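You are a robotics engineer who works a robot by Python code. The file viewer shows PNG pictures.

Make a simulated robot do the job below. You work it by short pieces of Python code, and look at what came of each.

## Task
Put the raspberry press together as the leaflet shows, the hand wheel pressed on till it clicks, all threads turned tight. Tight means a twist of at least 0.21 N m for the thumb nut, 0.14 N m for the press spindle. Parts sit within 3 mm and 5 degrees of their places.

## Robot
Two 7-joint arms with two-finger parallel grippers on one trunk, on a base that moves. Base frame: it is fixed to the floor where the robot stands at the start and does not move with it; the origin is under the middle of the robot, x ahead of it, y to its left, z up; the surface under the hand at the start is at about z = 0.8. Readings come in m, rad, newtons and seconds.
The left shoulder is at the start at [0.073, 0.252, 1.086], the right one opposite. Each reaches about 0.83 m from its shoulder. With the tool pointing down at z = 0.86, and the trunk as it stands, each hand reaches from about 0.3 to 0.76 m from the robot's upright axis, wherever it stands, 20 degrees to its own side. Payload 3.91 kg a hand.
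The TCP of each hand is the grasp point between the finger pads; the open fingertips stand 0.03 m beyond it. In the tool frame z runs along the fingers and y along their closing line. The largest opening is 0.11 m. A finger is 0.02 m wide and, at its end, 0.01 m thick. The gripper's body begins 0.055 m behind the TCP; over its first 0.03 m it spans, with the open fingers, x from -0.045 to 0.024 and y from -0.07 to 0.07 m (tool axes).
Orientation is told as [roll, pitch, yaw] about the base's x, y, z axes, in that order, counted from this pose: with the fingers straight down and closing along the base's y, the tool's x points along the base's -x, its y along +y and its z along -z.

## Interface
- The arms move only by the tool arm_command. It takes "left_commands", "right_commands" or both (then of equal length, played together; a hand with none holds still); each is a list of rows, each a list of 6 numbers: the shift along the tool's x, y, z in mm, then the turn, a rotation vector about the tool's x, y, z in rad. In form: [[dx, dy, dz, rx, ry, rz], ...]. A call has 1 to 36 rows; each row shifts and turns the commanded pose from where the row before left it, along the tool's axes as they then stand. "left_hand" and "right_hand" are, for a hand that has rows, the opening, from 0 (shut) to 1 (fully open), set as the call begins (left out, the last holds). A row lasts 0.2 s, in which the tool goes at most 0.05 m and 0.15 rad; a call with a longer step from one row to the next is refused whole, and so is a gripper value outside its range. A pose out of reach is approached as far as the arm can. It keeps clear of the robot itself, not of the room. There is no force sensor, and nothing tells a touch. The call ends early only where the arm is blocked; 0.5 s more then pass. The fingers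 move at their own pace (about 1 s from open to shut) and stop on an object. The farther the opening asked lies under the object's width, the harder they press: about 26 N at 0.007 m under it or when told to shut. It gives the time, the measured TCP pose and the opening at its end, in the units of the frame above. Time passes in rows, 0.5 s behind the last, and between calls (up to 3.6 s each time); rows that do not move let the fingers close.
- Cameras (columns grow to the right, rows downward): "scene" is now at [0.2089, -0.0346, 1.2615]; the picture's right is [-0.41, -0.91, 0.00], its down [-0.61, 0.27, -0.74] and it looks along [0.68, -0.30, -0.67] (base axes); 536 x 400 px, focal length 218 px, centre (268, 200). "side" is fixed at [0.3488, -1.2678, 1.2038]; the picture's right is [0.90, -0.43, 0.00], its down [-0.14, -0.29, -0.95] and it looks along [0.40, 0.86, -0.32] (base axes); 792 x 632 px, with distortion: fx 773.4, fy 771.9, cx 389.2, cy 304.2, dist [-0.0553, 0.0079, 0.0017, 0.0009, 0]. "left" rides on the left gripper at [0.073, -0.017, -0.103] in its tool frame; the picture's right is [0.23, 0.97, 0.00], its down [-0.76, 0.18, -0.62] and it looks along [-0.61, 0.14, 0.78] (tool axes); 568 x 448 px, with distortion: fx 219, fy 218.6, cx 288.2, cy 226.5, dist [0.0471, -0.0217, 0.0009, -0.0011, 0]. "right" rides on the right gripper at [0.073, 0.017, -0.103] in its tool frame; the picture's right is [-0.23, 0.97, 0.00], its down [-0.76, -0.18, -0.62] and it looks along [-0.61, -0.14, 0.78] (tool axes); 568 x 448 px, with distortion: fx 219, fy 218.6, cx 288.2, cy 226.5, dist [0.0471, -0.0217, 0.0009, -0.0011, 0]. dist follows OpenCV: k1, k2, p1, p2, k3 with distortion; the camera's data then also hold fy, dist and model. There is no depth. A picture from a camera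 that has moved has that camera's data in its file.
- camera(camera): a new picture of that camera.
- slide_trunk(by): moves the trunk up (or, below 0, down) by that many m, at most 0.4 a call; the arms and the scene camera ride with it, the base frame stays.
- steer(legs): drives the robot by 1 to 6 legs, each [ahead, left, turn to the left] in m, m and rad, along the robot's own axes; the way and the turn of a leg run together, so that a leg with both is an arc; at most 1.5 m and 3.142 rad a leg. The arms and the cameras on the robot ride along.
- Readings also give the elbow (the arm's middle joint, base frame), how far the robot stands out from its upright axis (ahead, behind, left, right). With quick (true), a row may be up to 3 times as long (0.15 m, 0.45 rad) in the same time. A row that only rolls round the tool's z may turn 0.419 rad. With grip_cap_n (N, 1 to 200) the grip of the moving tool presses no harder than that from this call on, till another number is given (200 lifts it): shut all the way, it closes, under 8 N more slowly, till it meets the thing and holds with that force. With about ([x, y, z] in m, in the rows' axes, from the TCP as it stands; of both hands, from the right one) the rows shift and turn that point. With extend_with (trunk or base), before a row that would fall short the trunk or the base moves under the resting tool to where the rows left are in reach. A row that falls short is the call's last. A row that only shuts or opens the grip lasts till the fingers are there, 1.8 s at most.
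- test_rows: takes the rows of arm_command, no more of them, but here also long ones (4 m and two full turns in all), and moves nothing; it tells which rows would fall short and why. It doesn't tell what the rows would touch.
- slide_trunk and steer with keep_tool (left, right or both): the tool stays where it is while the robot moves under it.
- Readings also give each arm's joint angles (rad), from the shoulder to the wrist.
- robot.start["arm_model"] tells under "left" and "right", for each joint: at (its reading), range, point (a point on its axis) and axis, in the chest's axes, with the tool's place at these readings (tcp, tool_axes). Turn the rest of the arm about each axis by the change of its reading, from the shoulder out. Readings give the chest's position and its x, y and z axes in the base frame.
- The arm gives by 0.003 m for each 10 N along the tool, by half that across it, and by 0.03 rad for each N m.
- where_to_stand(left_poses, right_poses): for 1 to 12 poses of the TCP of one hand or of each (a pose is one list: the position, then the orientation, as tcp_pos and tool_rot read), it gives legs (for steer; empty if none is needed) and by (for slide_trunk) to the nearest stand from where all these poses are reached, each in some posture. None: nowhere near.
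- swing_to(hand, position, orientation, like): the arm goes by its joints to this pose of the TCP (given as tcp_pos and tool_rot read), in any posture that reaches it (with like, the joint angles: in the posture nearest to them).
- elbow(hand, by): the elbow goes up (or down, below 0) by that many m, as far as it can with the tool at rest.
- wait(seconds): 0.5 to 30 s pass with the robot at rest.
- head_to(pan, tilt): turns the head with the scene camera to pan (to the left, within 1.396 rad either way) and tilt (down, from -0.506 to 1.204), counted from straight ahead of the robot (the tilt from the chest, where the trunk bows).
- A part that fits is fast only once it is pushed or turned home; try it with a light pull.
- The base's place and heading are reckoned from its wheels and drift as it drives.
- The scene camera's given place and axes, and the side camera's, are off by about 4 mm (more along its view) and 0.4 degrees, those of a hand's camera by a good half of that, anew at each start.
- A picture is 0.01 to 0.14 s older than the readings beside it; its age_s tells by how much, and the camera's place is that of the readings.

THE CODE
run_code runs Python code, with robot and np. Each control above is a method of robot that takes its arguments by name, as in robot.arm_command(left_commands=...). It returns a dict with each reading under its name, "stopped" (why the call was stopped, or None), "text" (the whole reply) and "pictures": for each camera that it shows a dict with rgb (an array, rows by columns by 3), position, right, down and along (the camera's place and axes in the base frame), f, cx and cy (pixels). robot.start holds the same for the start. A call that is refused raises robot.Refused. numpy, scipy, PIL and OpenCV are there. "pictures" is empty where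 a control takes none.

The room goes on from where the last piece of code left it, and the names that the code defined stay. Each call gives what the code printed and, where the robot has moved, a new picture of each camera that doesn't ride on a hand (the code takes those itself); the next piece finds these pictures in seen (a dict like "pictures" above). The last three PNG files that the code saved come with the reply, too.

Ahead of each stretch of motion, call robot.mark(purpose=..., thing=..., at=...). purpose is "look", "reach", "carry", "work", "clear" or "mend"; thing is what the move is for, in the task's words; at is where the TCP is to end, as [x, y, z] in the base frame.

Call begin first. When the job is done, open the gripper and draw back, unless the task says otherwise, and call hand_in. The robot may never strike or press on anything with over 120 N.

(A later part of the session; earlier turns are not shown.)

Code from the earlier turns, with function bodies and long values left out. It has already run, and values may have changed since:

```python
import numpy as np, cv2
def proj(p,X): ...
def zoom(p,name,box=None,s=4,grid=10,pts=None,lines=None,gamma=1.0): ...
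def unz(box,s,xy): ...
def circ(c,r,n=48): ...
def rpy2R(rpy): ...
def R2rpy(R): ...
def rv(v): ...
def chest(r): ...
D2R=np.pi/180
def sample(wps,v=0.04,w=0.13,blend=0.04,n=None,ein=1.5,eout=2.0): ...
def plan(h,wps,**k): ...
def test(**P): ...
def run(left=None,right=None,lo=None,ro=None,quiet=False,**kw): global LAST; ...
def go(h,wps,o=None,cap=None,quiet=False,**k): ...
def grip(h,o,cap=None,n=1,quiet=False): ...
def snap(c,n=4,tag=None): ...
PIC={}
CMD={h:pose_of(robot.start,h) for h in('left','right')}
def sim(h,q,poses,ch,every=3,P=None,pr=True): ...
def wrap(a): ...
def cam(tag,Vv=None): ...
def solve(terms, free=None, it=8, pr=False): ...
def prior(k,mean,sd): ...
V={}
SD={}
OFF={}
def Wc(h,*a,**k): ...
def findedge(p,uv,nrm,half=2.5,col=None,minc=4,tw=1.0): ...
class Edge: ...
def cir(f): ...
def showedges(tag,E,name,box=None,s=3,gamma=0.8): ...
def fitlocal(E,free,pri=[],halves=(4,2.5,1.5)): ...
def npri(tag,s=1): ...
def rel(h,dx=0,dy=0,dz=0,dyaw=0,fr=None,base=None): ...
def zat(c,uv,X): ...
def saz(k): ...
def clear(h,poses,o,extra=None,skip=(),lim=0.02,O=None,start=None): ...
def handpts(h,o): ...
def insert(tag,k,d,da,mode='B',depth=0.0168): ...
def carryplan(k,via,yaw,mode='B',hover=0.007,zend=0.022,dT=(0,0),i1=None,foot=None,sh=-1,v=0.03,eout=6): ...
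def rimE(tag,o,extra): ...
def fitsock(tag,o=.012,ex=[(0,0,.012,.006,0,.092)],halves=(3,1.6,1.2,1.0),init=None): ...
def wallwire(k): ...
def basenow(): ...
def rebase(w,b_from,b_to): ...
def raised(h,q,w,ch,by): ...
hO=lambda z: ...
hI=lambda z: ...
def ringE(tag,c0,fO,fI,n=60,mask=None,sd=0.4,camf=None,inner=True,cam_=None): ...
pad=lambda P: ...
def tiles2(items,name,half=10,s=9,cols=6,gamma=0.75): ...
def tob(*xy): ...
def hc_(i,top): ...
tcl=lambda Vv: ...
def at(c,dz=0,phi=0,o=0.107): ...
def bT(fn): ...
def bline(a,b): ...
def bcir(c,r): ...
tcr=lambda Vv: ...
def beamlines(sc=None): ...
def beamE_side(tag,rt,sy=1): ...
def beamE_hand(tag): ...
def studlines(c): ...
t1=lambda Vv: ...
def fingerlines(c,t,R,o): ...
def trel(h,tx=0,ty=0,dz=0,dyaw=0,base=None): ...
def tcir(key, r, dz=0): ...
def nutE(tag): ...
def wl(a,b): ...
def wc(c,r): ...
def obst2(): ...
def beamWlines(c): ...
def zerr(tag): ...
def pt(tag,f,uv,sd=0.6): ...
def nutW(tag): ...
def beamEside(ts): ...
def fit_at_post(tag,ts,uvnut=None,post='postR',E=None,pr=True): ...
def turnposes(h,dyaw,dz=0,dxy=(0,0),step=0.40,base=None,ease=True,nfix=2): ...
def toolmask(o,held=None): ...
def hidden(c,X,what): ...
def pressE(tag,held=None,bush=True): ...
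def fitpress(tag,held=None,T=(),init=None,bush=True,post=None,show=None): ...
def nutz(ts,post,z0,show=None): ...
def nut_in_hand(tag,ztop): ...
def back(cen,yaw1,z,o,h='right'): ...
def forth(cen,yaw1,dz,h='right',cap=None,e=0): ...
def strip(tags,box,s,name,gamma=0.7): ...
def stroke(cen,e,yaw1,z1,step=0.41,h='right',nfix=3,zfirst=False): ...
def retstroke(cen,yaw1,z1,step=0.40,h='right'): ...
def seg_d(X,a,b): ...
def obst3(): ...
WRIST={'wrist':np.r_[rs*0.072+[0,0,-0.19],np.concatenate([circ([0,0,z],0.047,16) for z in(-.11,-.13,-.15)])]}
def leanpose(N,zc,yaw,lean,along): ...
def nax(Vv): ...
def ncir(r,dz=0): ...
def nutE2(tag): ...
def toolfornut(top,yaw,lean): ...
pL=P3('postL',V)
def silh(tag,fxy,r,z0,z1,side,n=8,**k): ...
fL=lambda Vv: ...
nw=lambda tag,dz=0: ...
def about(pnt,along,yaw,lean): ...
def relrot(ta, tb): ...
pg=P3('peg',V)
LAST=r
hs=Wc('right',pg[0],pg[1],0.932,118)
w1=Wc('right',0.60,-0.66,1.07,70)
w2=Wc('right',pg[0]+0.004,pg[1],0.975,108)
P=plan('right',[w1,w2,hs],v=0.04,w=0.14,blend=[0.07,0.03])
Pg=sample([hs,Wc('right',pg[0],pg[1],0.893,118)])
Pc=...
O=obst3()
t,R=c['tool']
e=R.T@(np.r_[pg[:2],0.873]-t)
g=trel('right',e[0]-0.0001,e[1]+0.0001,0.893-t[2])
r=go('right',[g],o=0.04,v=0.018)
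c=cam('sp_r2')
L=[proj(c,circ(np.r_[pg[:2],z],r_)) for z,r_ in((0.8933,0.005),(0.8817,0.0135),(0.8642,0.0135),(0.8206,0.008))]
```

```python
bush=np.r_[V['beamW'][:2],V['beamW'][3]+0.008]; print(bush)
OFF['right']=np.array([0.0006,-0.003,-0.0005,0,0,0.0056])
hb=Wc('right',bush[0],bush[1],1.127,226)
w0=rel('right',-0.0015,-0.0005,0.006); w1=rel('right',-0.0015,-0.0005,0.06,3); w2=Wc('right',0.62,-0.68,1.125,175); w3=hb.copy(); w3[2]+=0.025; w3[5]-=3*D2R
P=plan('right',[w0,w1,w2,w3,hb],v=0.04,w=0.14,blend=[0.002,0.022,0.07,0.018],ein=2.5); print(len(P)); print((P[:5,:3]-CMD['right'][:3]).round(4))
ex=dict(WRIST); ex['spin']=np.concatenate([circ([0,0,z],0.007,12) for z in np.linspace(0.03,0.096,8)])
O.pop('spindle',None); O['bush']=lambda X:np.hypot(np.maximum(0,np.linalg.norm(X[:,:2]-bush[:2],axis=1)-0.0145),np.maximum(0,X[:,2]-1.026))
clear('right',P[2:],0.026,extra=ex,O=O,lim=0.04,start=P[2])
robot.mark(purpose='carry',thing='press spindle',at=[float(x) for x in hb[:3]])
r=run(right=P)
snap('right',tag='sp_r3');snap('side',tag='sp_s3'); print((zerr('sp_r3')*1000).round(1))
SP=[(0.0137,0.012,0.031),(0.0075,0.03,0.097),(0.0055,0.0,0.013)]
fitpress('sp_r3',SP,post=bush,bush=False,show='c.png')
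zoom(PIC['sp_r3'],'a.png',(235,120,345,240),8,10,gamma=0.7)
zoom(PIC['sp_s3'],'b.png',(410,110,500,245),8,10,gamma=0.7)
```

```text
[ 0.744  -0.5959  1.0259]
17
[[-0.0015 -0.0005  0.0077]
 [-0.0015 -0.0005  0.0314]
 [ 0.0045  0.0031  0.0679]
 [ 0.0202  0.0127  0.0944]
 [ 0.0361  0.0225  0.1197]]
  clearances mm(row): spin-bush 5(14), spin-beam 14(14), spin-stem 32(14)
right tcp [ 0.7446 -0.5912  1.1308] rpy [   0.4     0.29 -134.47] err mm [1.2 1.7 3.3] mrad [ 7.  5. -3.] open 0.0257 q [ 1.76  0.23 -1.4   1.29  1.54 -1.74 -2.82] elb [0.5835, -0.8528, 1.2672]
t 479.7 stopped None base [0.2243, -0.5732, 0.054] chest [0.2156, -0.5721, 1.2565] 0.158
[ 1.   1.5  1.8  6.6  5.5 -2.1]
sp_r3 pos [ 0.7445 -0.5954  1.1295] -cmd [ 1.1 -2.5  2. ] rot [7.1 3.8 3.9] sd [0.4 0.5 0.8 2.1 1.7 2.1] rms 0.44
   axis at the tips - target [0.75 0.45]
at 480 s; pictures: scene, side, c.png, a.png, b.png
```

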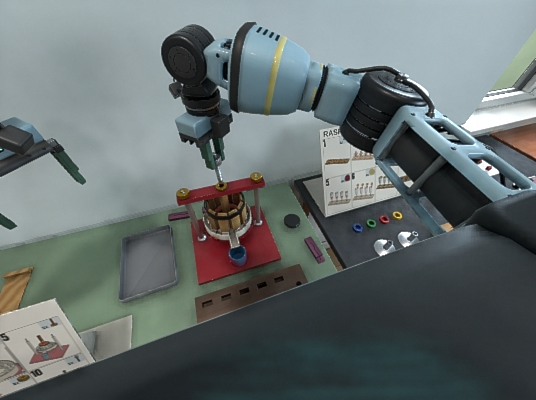

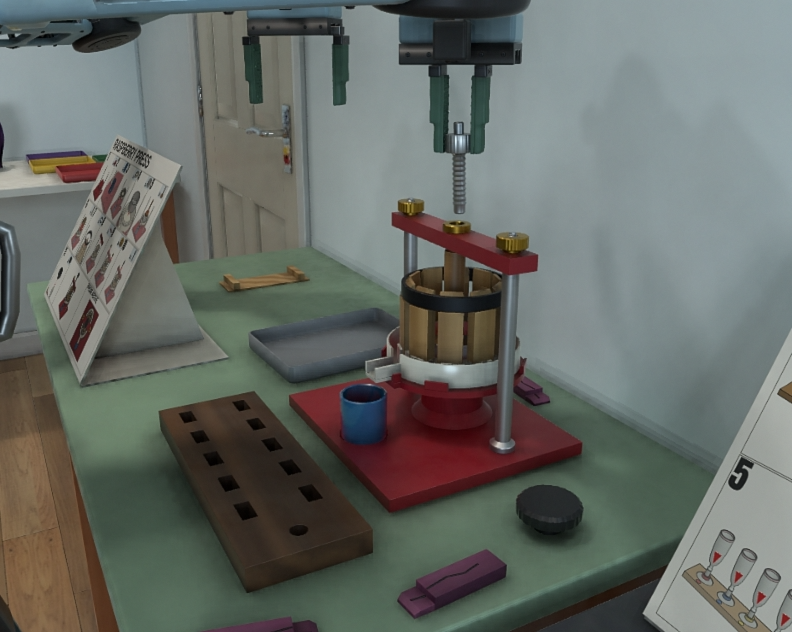

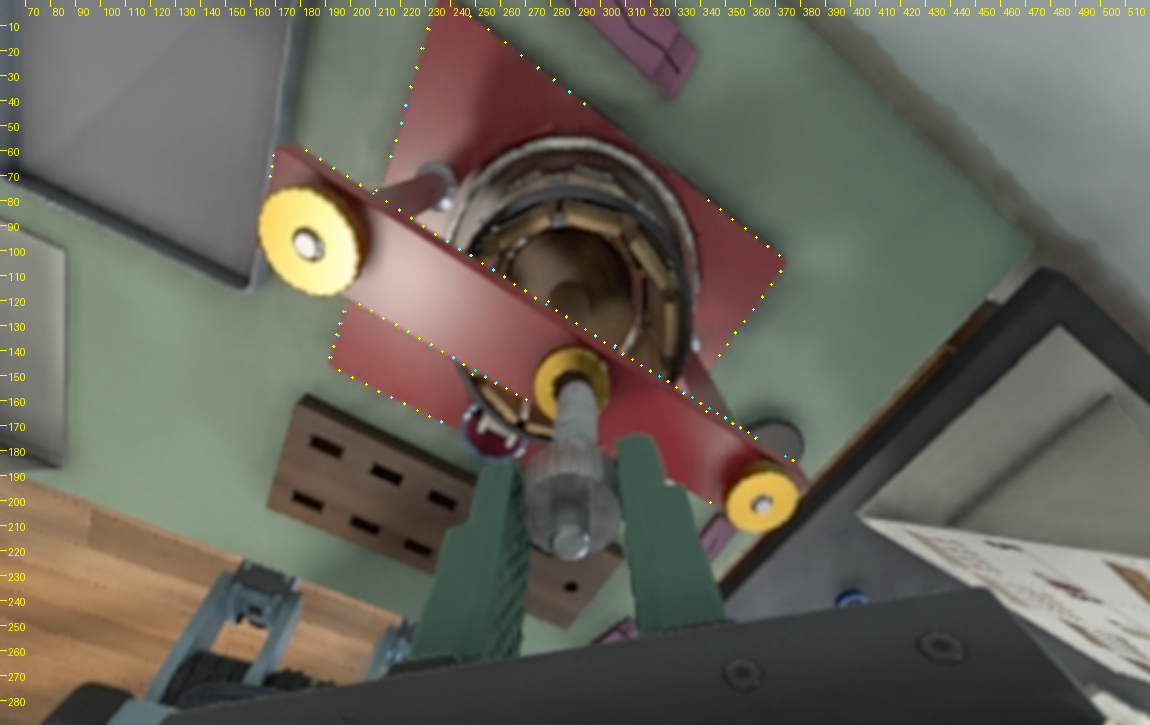

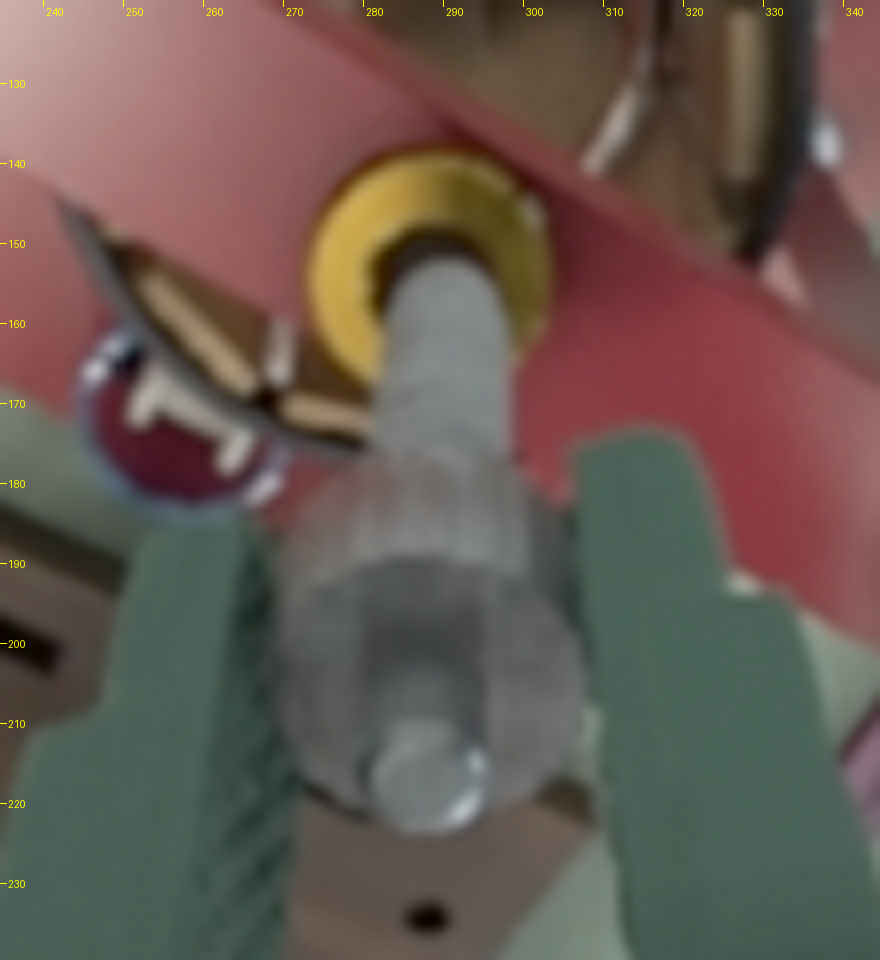

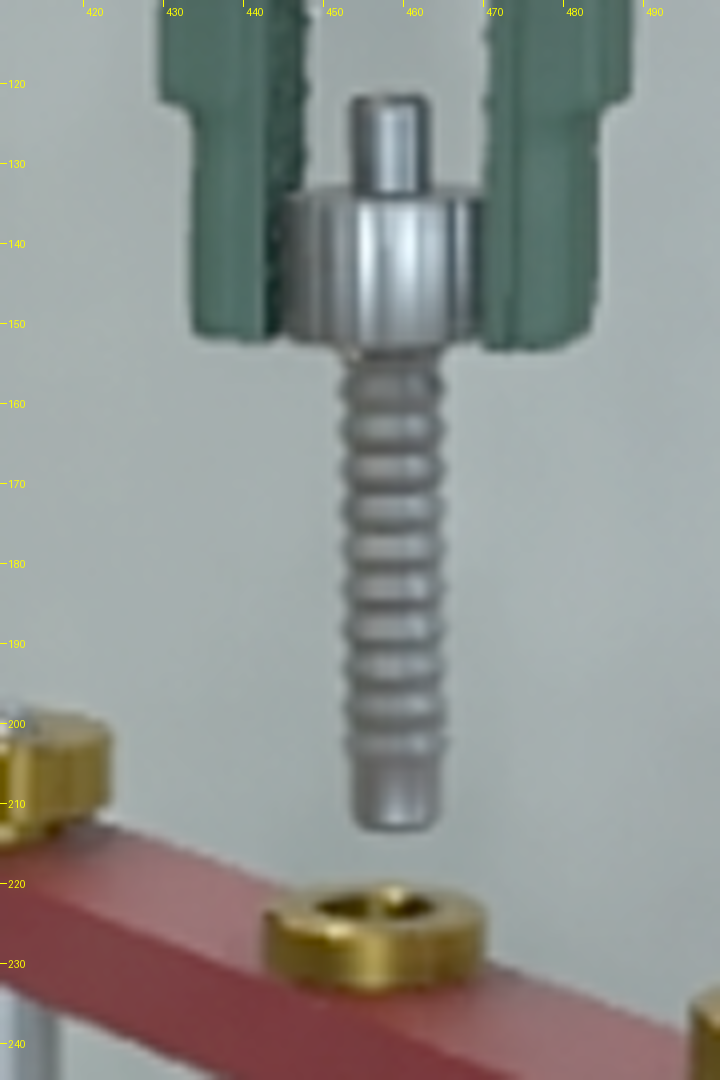

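```python
V['spT']=np.array([0.0,0,0.0115,0,0.]); V['spd']=np.array([0.012,0.018,0.0805,0.005,0.0132,0.0066,0.0057])  # peg h, head h, top->tip, r peg, head, thread, tip
def sax(Vv): return rv([Vv['spT'][3],0,0])@rv([0,Vv['spT'][4],0])
def sW(tag,fz): return lambda Vv:(lambda t,R:t+R@(Vv['spT'][:3]+sax(Vv)[:,2]*fz(Vv['spd'])))(*cam(tag,Vv)['tool'])
def scir(fr,fz): return lambda Vv,t:Vv['spT'][:3]+np.c_[fr(Vv['spd'])*np.cos(t),fr(Vv['spd'])*np.sin(t),0*np.asarray(t)+fz(Vv['spd'])]@sax(Vv).T
def ssil(ptag,rtag,fr,z0,z1,side,n=10,**k):
    def fn(Vv,t):
        a=sW(rtag,lambda d:z0)(Vv); b=sW(rtag,lambda d:z1)(Vv); u=(b-a)/np.linalg.norm(b-a); d=a-cam(ptag,Vv)['position']; d-=u*(d@u); L=np.linalg.norm(d); d/=L; r=fr(Vv['spd'])
        return a+np.asarray(t)[:,None]*(b-a)+r*(np.cross(u,d)*side*np.sqrt(1-(r/L)**2)-d*r/L)
    return Edge(ptag,fn,np.linspace(0,1,n),**k)
def spindleE(tr,ts,tip=True):
    E=[Edge(tr,scir(lambda d:d[3],lambda d:-d[0]),np.linspace(1.7,4.6,10),camf=tcr),Edge(tr,scir(lambda d:d[4],lambda d:0),np.r_[np.linspace(2.1,2.6,4),np.linspace(3.7,4.2,4)],camf=tcr),
       Edge(tr,scir(lambda d:d[4],lambda d:0),np.linspace(-.7,.7,8),camf=tcr,minc=2,sd=1)]
    for s in(-1,1):
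        E+=[ssil(tr,tr,lambda d:d[5]+0.0004,0.045,0.068,s,sd=0.7),ssil(ts,tr,lambda d:d[3],-0.010,-0.002,s,6,sd=.3),ssil(ts,tr,lambda d:d[5],0.024,0.068,s,37,sd=.3)]
        if tip: E+=[ssil(ts,tr,lambda d:d[6],0.0735,0.078,s,5,sd=.3)]
    if tip: E+=[Edge(tr,scir(lambda d:d[6],lambda d:d[2]-0.0005),np.linspace(-1,1,9),camf=tcr)]
    return E
tag='sp_r3'; ts='sp_s3'
V['spT'][3]=-0.015
T=[pt(ts,sW(tag,lambda d:-d[0]),unz((410,110),8,(391,97)),0.4),pt(ts,sW(tag,lambda d:d[2]),unz((410,110),8,(396,822)),0.4),pt(tag,sW(tag,lambda d:-d[0]),unz((235,120),8,(426,780)),0.5),pt(tag,sW(tag,lambda d:d[2]),unz((235,120),8,(448,302)),1.0),
   pt(ts,lambda Vv:np.r_[Vv['beamW'][:2],Vv['beamW'][3]+0.008],unz((410,110),8,(374,907)),0.4)]
pri=[npri(tag,3),prior('spT',[0,0,0.0125,0,0],[.003,.0006,.002,.03,.03]),prior('spd',V['spd'].copy(),[.0005,.0005,.002,.0003,.0003,.0005,.0005]),prior('beamW',V['beamW'].copy(),[.0003,.0003,.002,.0002])]
Ep=pressE(tag,SP,False)+[Edge(tag,wc(lambda d:[0,0,d[6]],lambda d:d[5]),np.linspace(-2.7,0.9,14))]
for e in Ep: e.find(2)
solve(Ep+T+pri,free=['n_'+tag,'spT','spd'])
Es_=spindleE(tag,ts)
fitlocal(Ep+Es_,['n_'+tag,'spT','spd','beamW'],T+pri,halves=(2,1.5))
print((V['spT']*1000).round(2),(SD['spT']*1000).round(2),(V['spd']*1000).round(2),V['beamW'],[t(V).round(1) for t in T])
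bush=np.r_[V['beamW'][:2],V['beamW'][3]+0.008]
top=sW(tag,lambda d:0)(V); tip=sW(tag,lambda d:d[2])(V); print('head top',((top-bush)*1000).round(2),'tip',((tip-bush)*1000).round(2),'tool',((cam(tag)['tool'][0]-bush)*1000).round(2),R2rpy(cam(tag)['tool'][1]))
showedges(tag,Ep+Es_,'a.png',(250,130,330,235),9); showedges(ts,Es_,'b.png',(430,112,490,240),8)
```

```text
n [42, 17, 3, 9, 8, 15, 13, 14, 10, 8, 8, 10, 6, 37, 5, 9, 6, 37, 5, 9] rms [0.46, 0.5, 0.33, 0.25, 0.15, 0.18, 0.53, 0.59, 0.67, 0.93, 0.99, 0.54, 0.11, 0.19, 0.05, 0.83, 1.38, 0.24, 0.06, 0.25]
[ -0.34  -0.19  13.22 -25.35   2.52] [0.45 0.17 0.66 2.2  5.21] [11.79 18.   79.16  4.77 13.09  6.32  5.65] [ 0.7438 -0.5959  1.6075  1.0179] [array([-0.8,  0.1]), array([-0.1, -0. ]), array([-0.5,  0.4]), array([-0.1,  0.5]), array([ 0.4, -0. ])]
head top [-0.11  0.65 90.15] tip [ 2.21 -0.85 11.03] tool [  0.14   0.81 103.37] [ 0.0089  0.0042 -2.3405]
at 480 s; pictures: a.png, b.png
```

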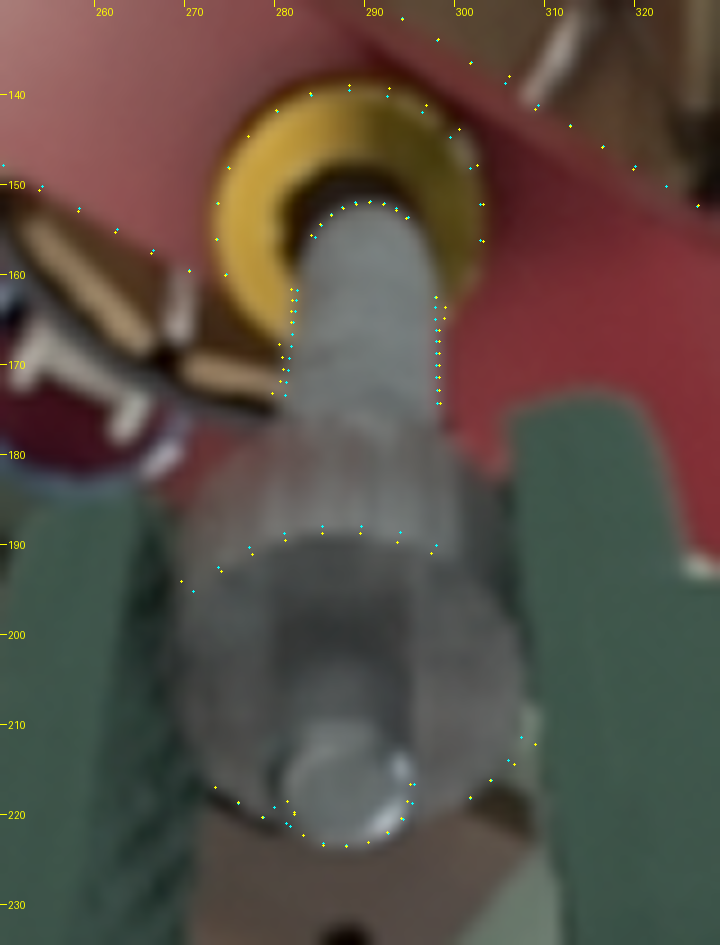

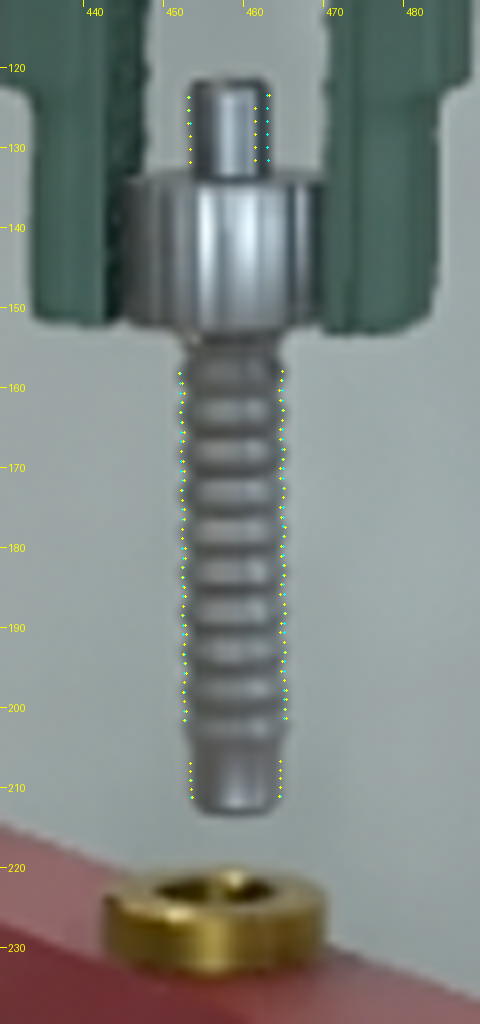

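```python
def align(tag,axis_tool,pt_tool,target):
    # the commanded pose that makes axis_tool point straight down and puts pt_tool at target
    t,R=cam(tag)['tool']; a=R@axis_tool; w=np.cross(a,[0,0,-1.]); dR=rv(w); cm=PIC[tag]['cmd']['right']
    t2=np.array(target)-dR@R@pt_tool; out=cm.copy(); out[:3]+=t2-t; rp=R2rpy(dR@rpy2R(cm[3:])); out[3:]=cm[3:]+wrap(rp-cm[3:]); return out
tipT=V['spT'][:3]+sax(V)[:,2]*V['spd'][2]
a=align('sp_r3',sax(V)[:,2],tipT,bush+[0,0,0.006]); b=a.copy(); b[2]-=0.015; print(((a-CMD['right'])*1000).round(1))
robot.mark(purpose='carry',thing='press spindle',at=[float(x) for x in b[:3]])
r=run(right=[(a+CMD['right'])/2,a,a+(b-a)*0.35,a+(b-a)*0.75,b]); assert not r['stopped']
snap('right',tag='sp_r4');snap('side',tag='sp_s4'); print((zerr('sp_r4')*1000).round(1))
fitpress('sp_r4',SP,post=bush,bush=False)
def spz(ts,z0):
    # height of the peg's top from the side picture
    V['pz']=np.r_[bush[:2],z0]; cs=cam(ts); az=np.arctan2(*(bush-cs['position'])[[1,0]])
    E=[Edge(ts,cir(lambda Vv:(Vv['pz'],0.0043)),az+np.linspace(-.5,.5,7),minc=2)]
    for hf in(5,2.5,1.5):
        for e in E: e.find(hf)
        solve(E+[prior('pz',np.r_[bush[:2],z0],[1e-5,1e-5,.02])],free=['pz'],it=3)
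    return V['pz'][2]
print(spz('sp_s3',1.128),spz('sp_s4',1.108))
strip(['sp_s3','sp_s4'],(420,110,495,245),7,'a.png'); zoom(PIC['sp_r4'],'b.png',(235,120,345,240),6,10,gamma=0.7)
```

```text
[  0.5  -0.9  -5.  -34.2  -6.9   0.1]
right tcp [ 0.7438 -0.5924  1.1134] rpy [  -1.83   -0.52 -134.36] err mm [-0.1  1.4  5.9] mrad [ 2. -2. -1.] open 0.0261 q [ 1.72  0.23 -1.4   1.27  1.55 -1.73 -2.84] elb [0.5836, -0.8517, 1.2563]
t 481.0 stopped None base [0.2244, -0.5732, 0.054] chest [0.2153, -0.5719, 1.2566] 0.157
[-0.1  0.9  4.4  3.1 -2.1 -1.1]
sp_r4 pos [ 0.745  -0.5963  1.1117] -cmd [ 1.1 -2.5  4.2] rot [ 4.1 -1.6  4.3] sd [0.4 0.5 0.7 2.1 1.7 2. ] rms 0.39
   axis at the tips - target [0.44 0.  ]
1.1278081303085725 1.10800737506903
at 481 s; pictures: scene, side, a.png, b.png
```

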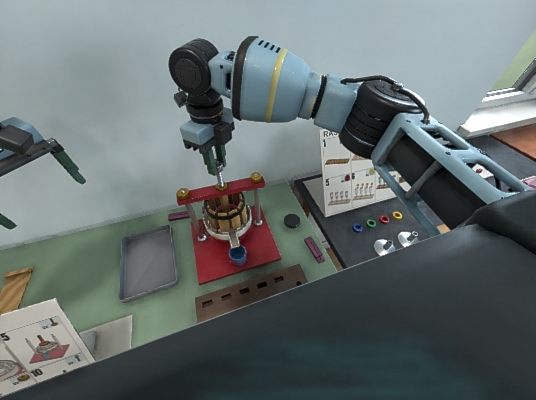

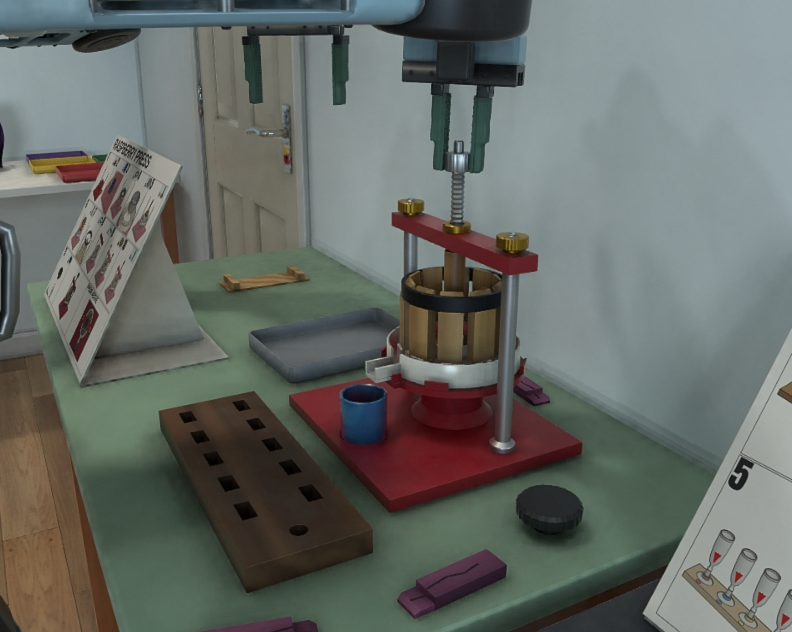

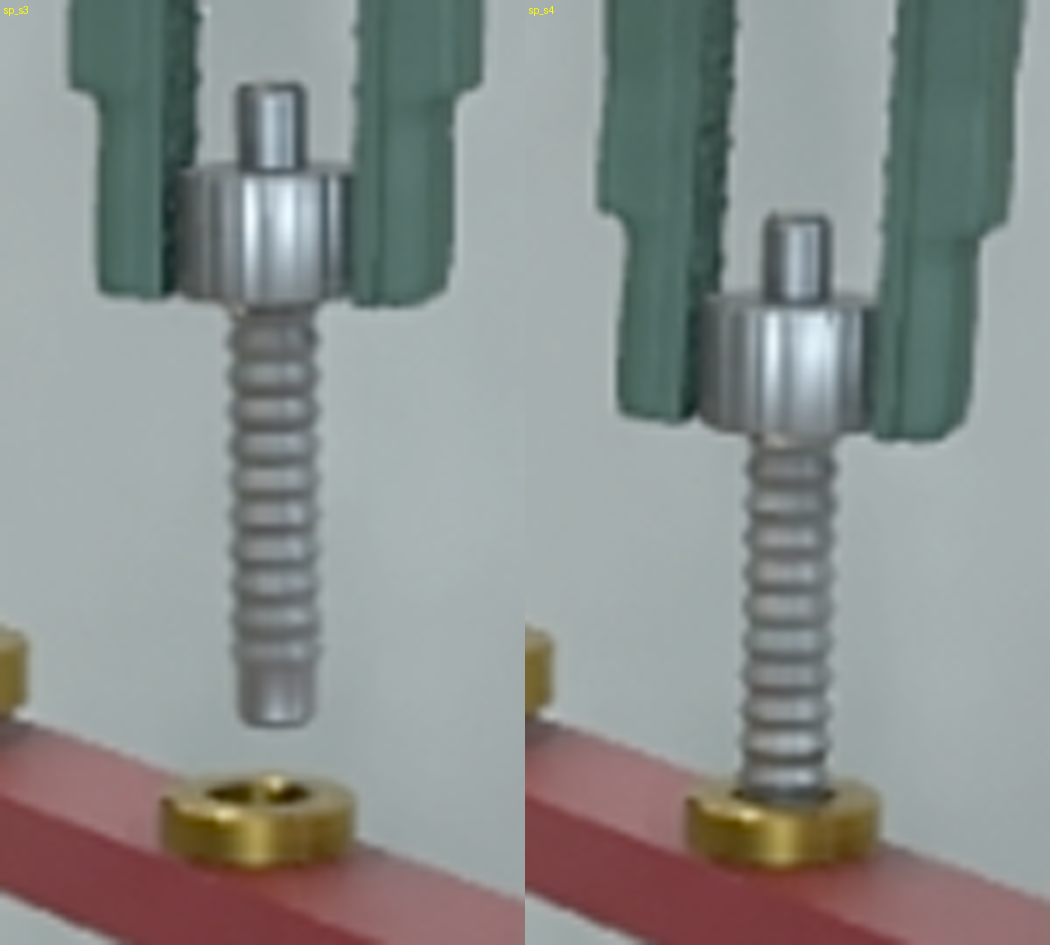

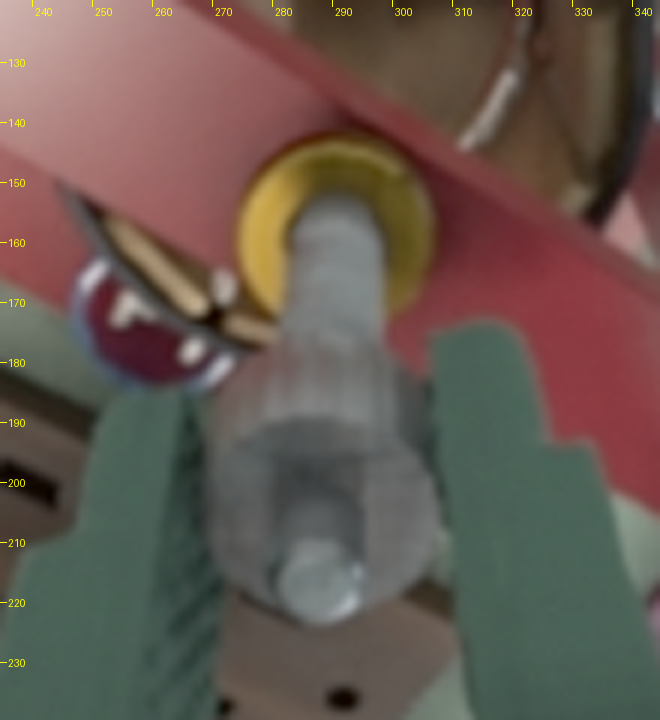

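```python
def pegv(ts,v0):
    # row of the peg's upper edge in the side picture
    u=proj(cam(ts),np.r_[bush[:2],1.1])[0]; uv=np.array([[u+d,v0] for d in(-2,-1,0,1,2)]); d,ok=findedge(PIC[ts],uv,np.array([[0,1.]]*5),half=4,col=(-1,-1,-1),minc=2,tw=0.5)
    v=np.median((v0+d)[ok]); cs=cam(ts); away=(bush-cs['position'])*[1,1,0]; away/=np.linalg.norm(away)
    return v,zat(cs,(u,v),(bush+away*0.004)[:2])[0]
print(pegv('sp_s3',121.5),pegv('sp_s4',140))
cenS=np.array([0.7429,-0.5934])
p0=CMD['right'].copy(); p1=np.r_[cenS,p0[2]+0.0003,p0[3]/2,p0[4]/2,p0[5]-0.10]; p1[:2]=(p0[:2]+cenS)/2; p2=np.r_[cenS,p0[2]+0.0003,0,0,p0[5]-0.24]
Pt=np.r_[[p1,p2],turnposes('right',60-p2[5]/D2R,dz=-0.0016,base=p2,step=0.38)]
robot.mark(purpose='work',thing='press spindle',at=[float(x) for x in Pt[-1][:3]])
r=run(right=Pt)
snap('right',tag='sp_r5');snap('side',tag='sp_s5'); print((zerr('sp_r5')*1000).round(1))
fitpress('sp_r5',SP,post=bush,bush=False); print(pegv('sp_s5',142))
strip(['sp_s4','sp_s5'],(420,120,495,245),7,'a.png'); zoom(PIC['sp_r5'],'b.png',(235,120,345,240),6,10,gamma=0.7)
```

```text
(np.float64(121.28907477760804), 1.1279) (np.float64(140.1463974706466), 1.1094)
right tcp [ 0.7426 -0.5923  1.1108] rpy [-0.46  0.17 60.05] err mm [-0.3  1.1  4.6] mrad [-8.  3.  1.] open 0.0259 q [ 1.71  0.23 -1.38  1.3   1.49 -1.74  0.07] elb [0.5849, -0.8516, 1.2515]
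t 483.4 stopped None base [0.2243, -0.5732, 0.054] chest [0.2156, -0.5723, 1.2562] 0.16
[-0.2  1.   3.4 -7.1  3.1  0.5]
sp_r5 pos [ 0.7434 -0.5956  1.1108] -cmd [ 0.5 -2.2  4.6] rot [-4.8  4.  10.6] sd [0.5 0.5 1.  2.  2.3 2.6] rms 0.78
   axis at the tips - target [-0.33  0.14]
(np.float64(142.35964916742657), 1.1072)
at 483 s; pictures: scene, side, a.png, b.png
```

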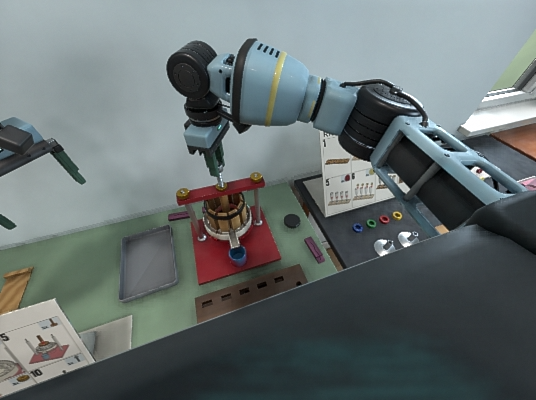

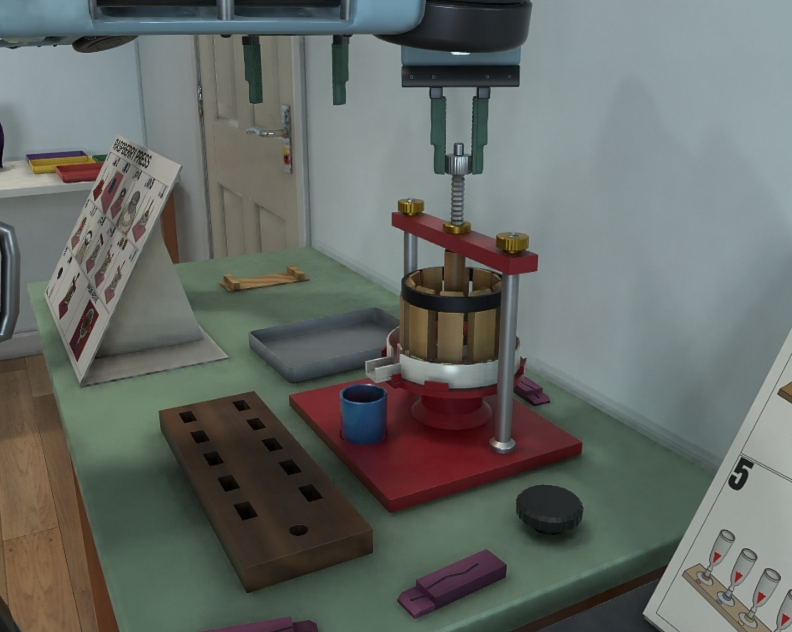

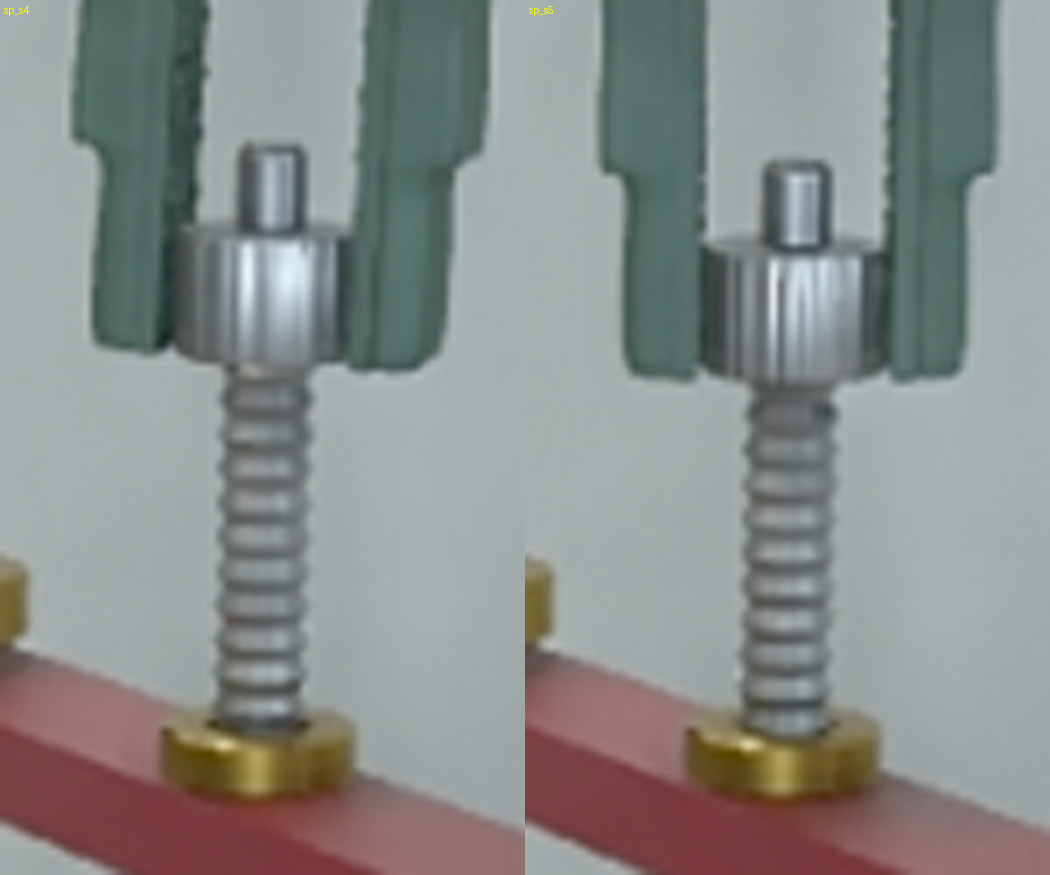

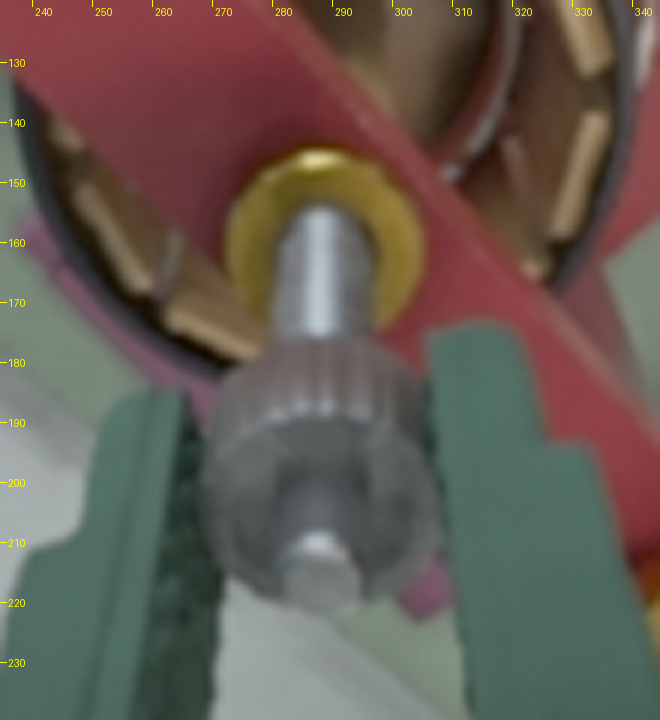

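```python
r=run(right=stroke(cenS,0,-105,CMD['right'][2]-0.0013))
snap('right',tag='sp_r6');snap('side',tag='sp_s6'); print((zerr('sp_r6')*1000).round(1)); print([l for l in r['text'].split('\n') if 'allow' in l])
fitpress('sp_r6',SP,post=bush,bush=False); pv,zp_=pegv('sp_s6',144.5); print(pv,zp_)
strip(['sp_s5','sp_s6'],(420,120,495,300),5,'a.png')
# the stem's top, from the picture before the beam went on
cs=cam('bq_side'); print(zat(cs,(454.4,250.2),[0.7437,-0.5945]))
zoom(PIC['bq_side'],'b.png',(435,238,475,262),20,5,lines=[proj(cs,circ([0.7437,-0.5945,0.9985],0.0107))])
```

```text
right tcp [ 0.7449 -0.5927  1.1081] rpy [   0.06    0.23 -104.91] err mm [2.  0.7 3.2] mrad [1. 4. 2.] open 0.0259 q [ 1.66  0.22 -1.3   1.31  1.43 -1.79  2.94] elb [0.5832, -0.8487, 1.2359]
t 485.5 stopped None base [0.2243, -0.5732, 0.054] chest [0.2168, -0.5707, 1.2563] 0.161
[1.5 1.2 2.8 1.2 3.3 0.5]
["right joints allow a turn about the tool's z of: [0.0, -5.934]"]
sp_r6 pos [ 0.7439 -0.596   1.1071] -cmd [ 1.  -2.6  2.2] rot [1.4 3.5 7.4] sd [0.4 0.9 0.9 2.7 1.7 2.3] rms 0.65
   axis at the tips - target [ 0.16 -0.03]
144.54296914154614 1.105
(0.9967, 0.61)
at 486 s; pictures: scene, side, a.png, b.png
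```

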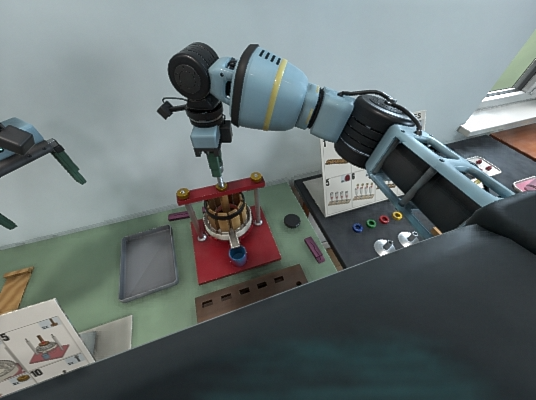

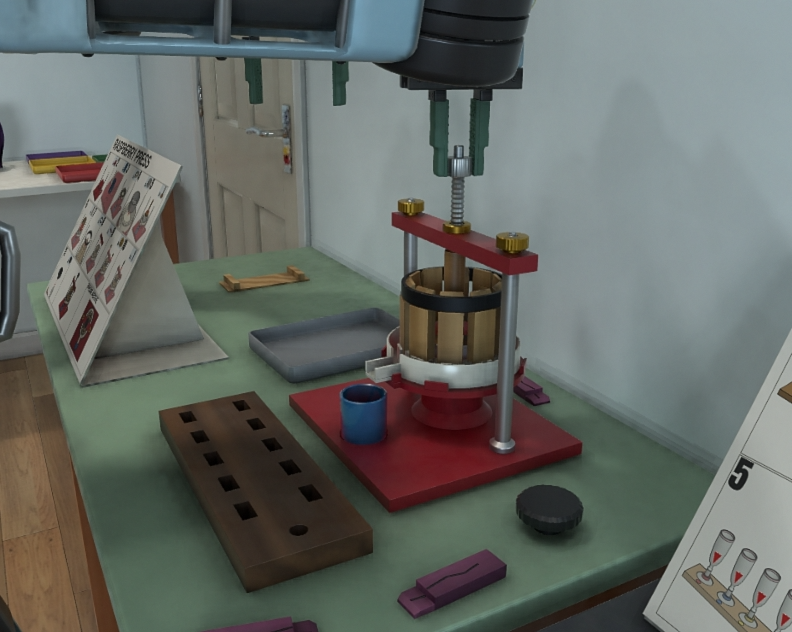

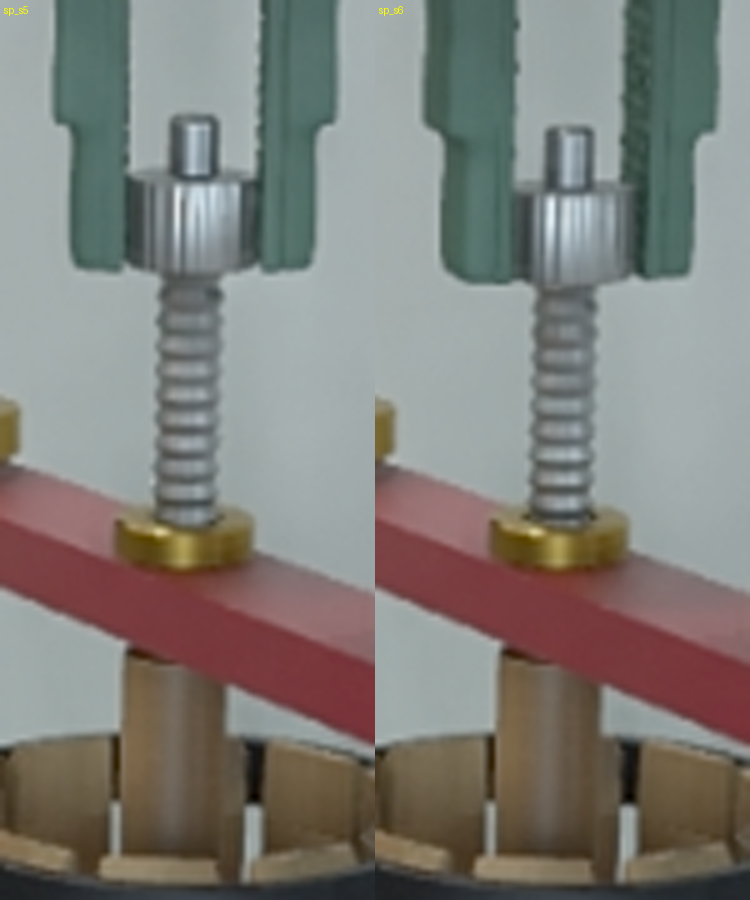

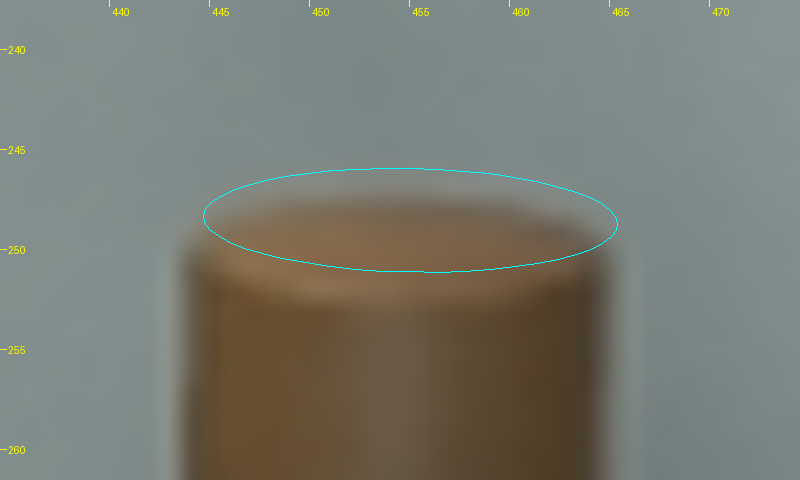

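```python
k=7
for i in range(3):
    robot.mark(purpose='work',thing='press spindle',at=[float(cenS[0]),float(cenS[1]),float(zp_-0.005)])
    grip('right',0.038,quiet=True)
    r=run(right=retstroke(cenS,227,zp_-0.0012),quiet=True)
    if r['stopped']: break
    grip('right',0.0,quiet=True)
    snap('right',tag='sp_g%d'%k); fitpress('sp_g%d'%k,SP,post=bush,bush=False)
    r=run(right=stroke(cenS,0,-102,CMD['right'][2]-0.0045))
    if r['stopped']: break
    tr,ts='sp_r%d'%k,'sp_s%d'%k; k+=1
    snap('right',tag=tr);snap('side',tag=ts)
    fitpress(tr,SP,post=bush,bush=False); pv,z=pegv(ts,pv+4.3); print('peg top',z,'advance',round((zp_-z)*1000,2),(zerr(tr)*1000).round(1))
    adv=zp_-z; zp_=z
    if adv<0.0036 or zerr(tr)[5]>0.009: break
strip(['sp_s6','sp_s%d'%(k-1)],(420,120,495,300),5,'a.png')
```

```text
sp_g7 pos [ 0.7442 -0.5957  1.1065] -cmd [ 1.3 -2.3  2.7] rot [4.6 4.9 7.2] sd [0.4 0.5 0.7 2.1 1.7 2.1] rms 0.46
   axis at the tips - target [0.57 0.2 ]
right tcp [ 0.7431 -0.5931  1.1035] rpy [   0.06    0.   -102.1 ] err mm [0.2 0.3 4.2] mrad [ 1.  0. -2.] open 0.0259 q [ 1.64  0.22 -1.3   1.3   1.42 -1.79  2.89] elb [0.5836, -0.8495, 1.2297]
t 494.1 stopped None base [0.2243, -0.5732, 0.054] chest [0.2162, -0.5722, 1.2577] 0.158
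sp_r7 pos [ 0.7436 -0.5967  1.1007] -cmd [ 0.7 -3.3  1.4] rot [-1.   0.9  6.9] sd [0.4 0.9 1.  2.7 1.8 2.6] rms 0.82
   axis at the tips - target [-0.21 -0.78]
peg top 1.1003 advance 4.7 [ 1.2  1.3  2.9  0.8  1.  -1.9]
sp_g8 pos [ 0.744  -0.596   1.1016] -cmd [ 1.1 -2.6  2.5] rot [ 0.4 -1.2  7.7] sd [0.4 0.5 0.7 2.  1.6 2. ] rms 0.35
   axis at the tips - target [ 0.16 -0.1 ]
right tcp [ 0.7432 -0.5936  1.0965] rpy [  -0.11   -0.06 -102.22] err mm [ 0.3 -0.2  1.9] mrad [-2. -1. -4.] open 0.0258 q [ 1.63  0.22 -1.3   1.31  1.41 -1.78  2.9 ] elb [0.5825, -0.8489, 1.2268]
t 502.7 stopped None base [0.2243, -0.5732, 0.054] chest [0.2172, -0.5723, 1.2571] 0.161
sp_r8 pos [ 0.7436 -0.5972  1.0959] -cmd [ 0.7 -3.8  1.3] rot [0.2 0.8 4.6] sd [0.4 0.9 1.  2.7 1.8 2.5] rms 0.76
   axis at the tips - target [-0.25 -1.27]
peg top 1.0957 advance 4.6 [ 0.4 -0.1  2.   0.   0.1 -3.3]
sp_g9 pos [ 0.7438 -0.5963  1.097 ] -cmd [ 0.9 -2.9  2.5] rot [1.7 5.1 1.9] sd [0.4 0.5 0.7 2.1 1.6 2. ] rms 0.32
   axis at the tips - target [ 0.12 -0.38]
right tcp [ 0.7441 -0.5925  1.0939] rpy [  -0.06   -0.06 -102.04] err mm [1.2 0.9 3.9] mrad [-1. -1. -1.] open 0.0259 q [ 1.62  0.22 -1.3   1.3   1.4  -1.78  2.89] elb [0.5823, -0.8506, 1.227]
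t 511.2 stopped None base [0.2243, -0.5732, 0.054] chest [0.216, -0.5717, 1.256] 0.158
sp_r9 pos [ 0.7439 -0.5962  1.0922] -cmd [ 1.  -2.8  2.2] rot [ 0.5 -0.3  6.5] sd [0.3 0.9 0.8 2.7 1.6 2.2] rms 0.52
   axis at the tips - target [ 0.11 -0.32]
peg top 1.0912 advance 4.5 [ 0.8  0.1  3.  -1.  -1.1  0.6]
at 511 s; pictures: scene, side, a.png
```

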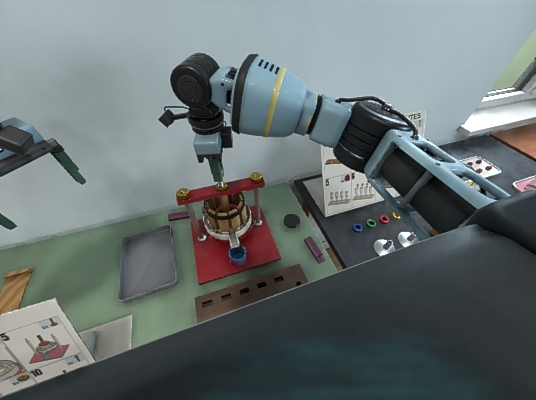

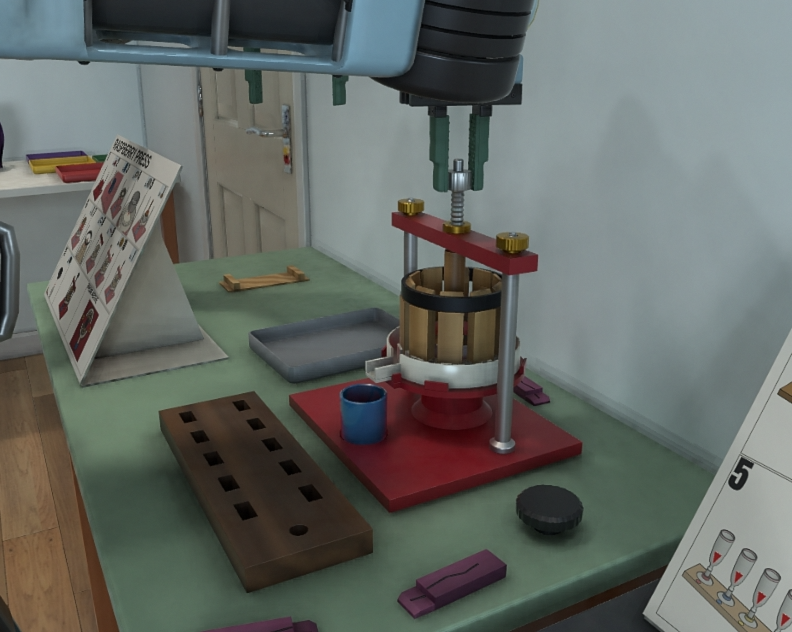

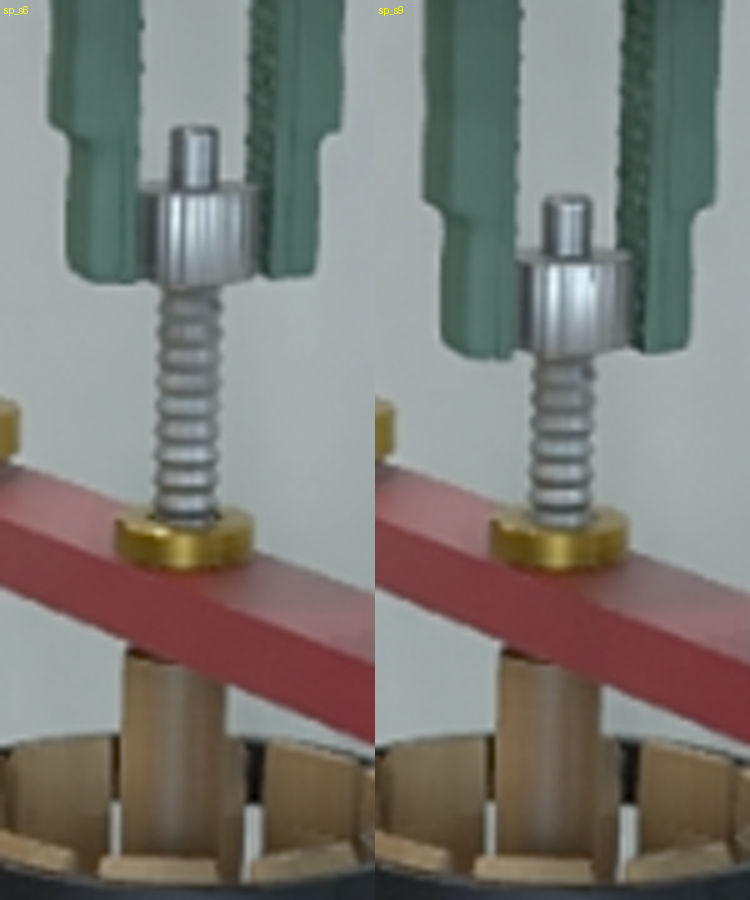

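```python
robot.mark(purpose='work',thing='press spindle',at=[float(cenS[0]),float(cenS[1]),float(zp_-0.004)])
grip('right',0.038,quiet=True)
r=run(right=retstroke(cenS,227,zp_-0.0012),quiet=True); assert not r['stopped']
grip('right',0.0,quiet=True)
snap('side',tag='sp_sg10')
r=run(right=stroke(cenS,0,42,CMD['right'][2]-0.0024))
snap('right',tag='sp_r10');snap('side',tag='sp_s10')
fitpress('sp_r10',SP,post=bush,bush=False); pv,z=pegv('sp_s10',pv+2.3); print('peg top',z,'advance',round((zp_-z)*1000,2),'of',round(185/360*5,2),(zerr('sp_r10')*1000).round(1)); zp_=z
strip(['sp_sg10','sp_s10'],(420,145,495,300),6,'a.png')
```

```text
right tcp [ 0.743  -0.593   1.0934] rpy [-0.4  -0.23 42.4 ] err mm [0.1 0.4 5.8] mrad [-7. -4.  7.] open 0.0258 q [ 1.67  0.24 -1.39  1.31  1.47 -1.72  0.38] elb [0.5833, -0.8523, 1.2407]
t 518.3 stopped None base [0.2243, -0.5732, 0.054] chest [0.2153, -0.5722, 1.2576] 0.158
sp_r10 pos [ 0.7435 -0.5954  1.0921] -cmd [ 0.6 -2.   4.5] rot [-4.8 -0.4 19.5] sd [0.5 0.5 0.8 2.  2.2 2.4] rms 0.6
   axis at the tips - target [-0.26  0.45]
peg top 1.0893 advance 1.9 of 2.57 [ 0.5  1.   4.  -5.7 -2.7  8.3]
at 518 s; pictures: scene, side, a.png
```

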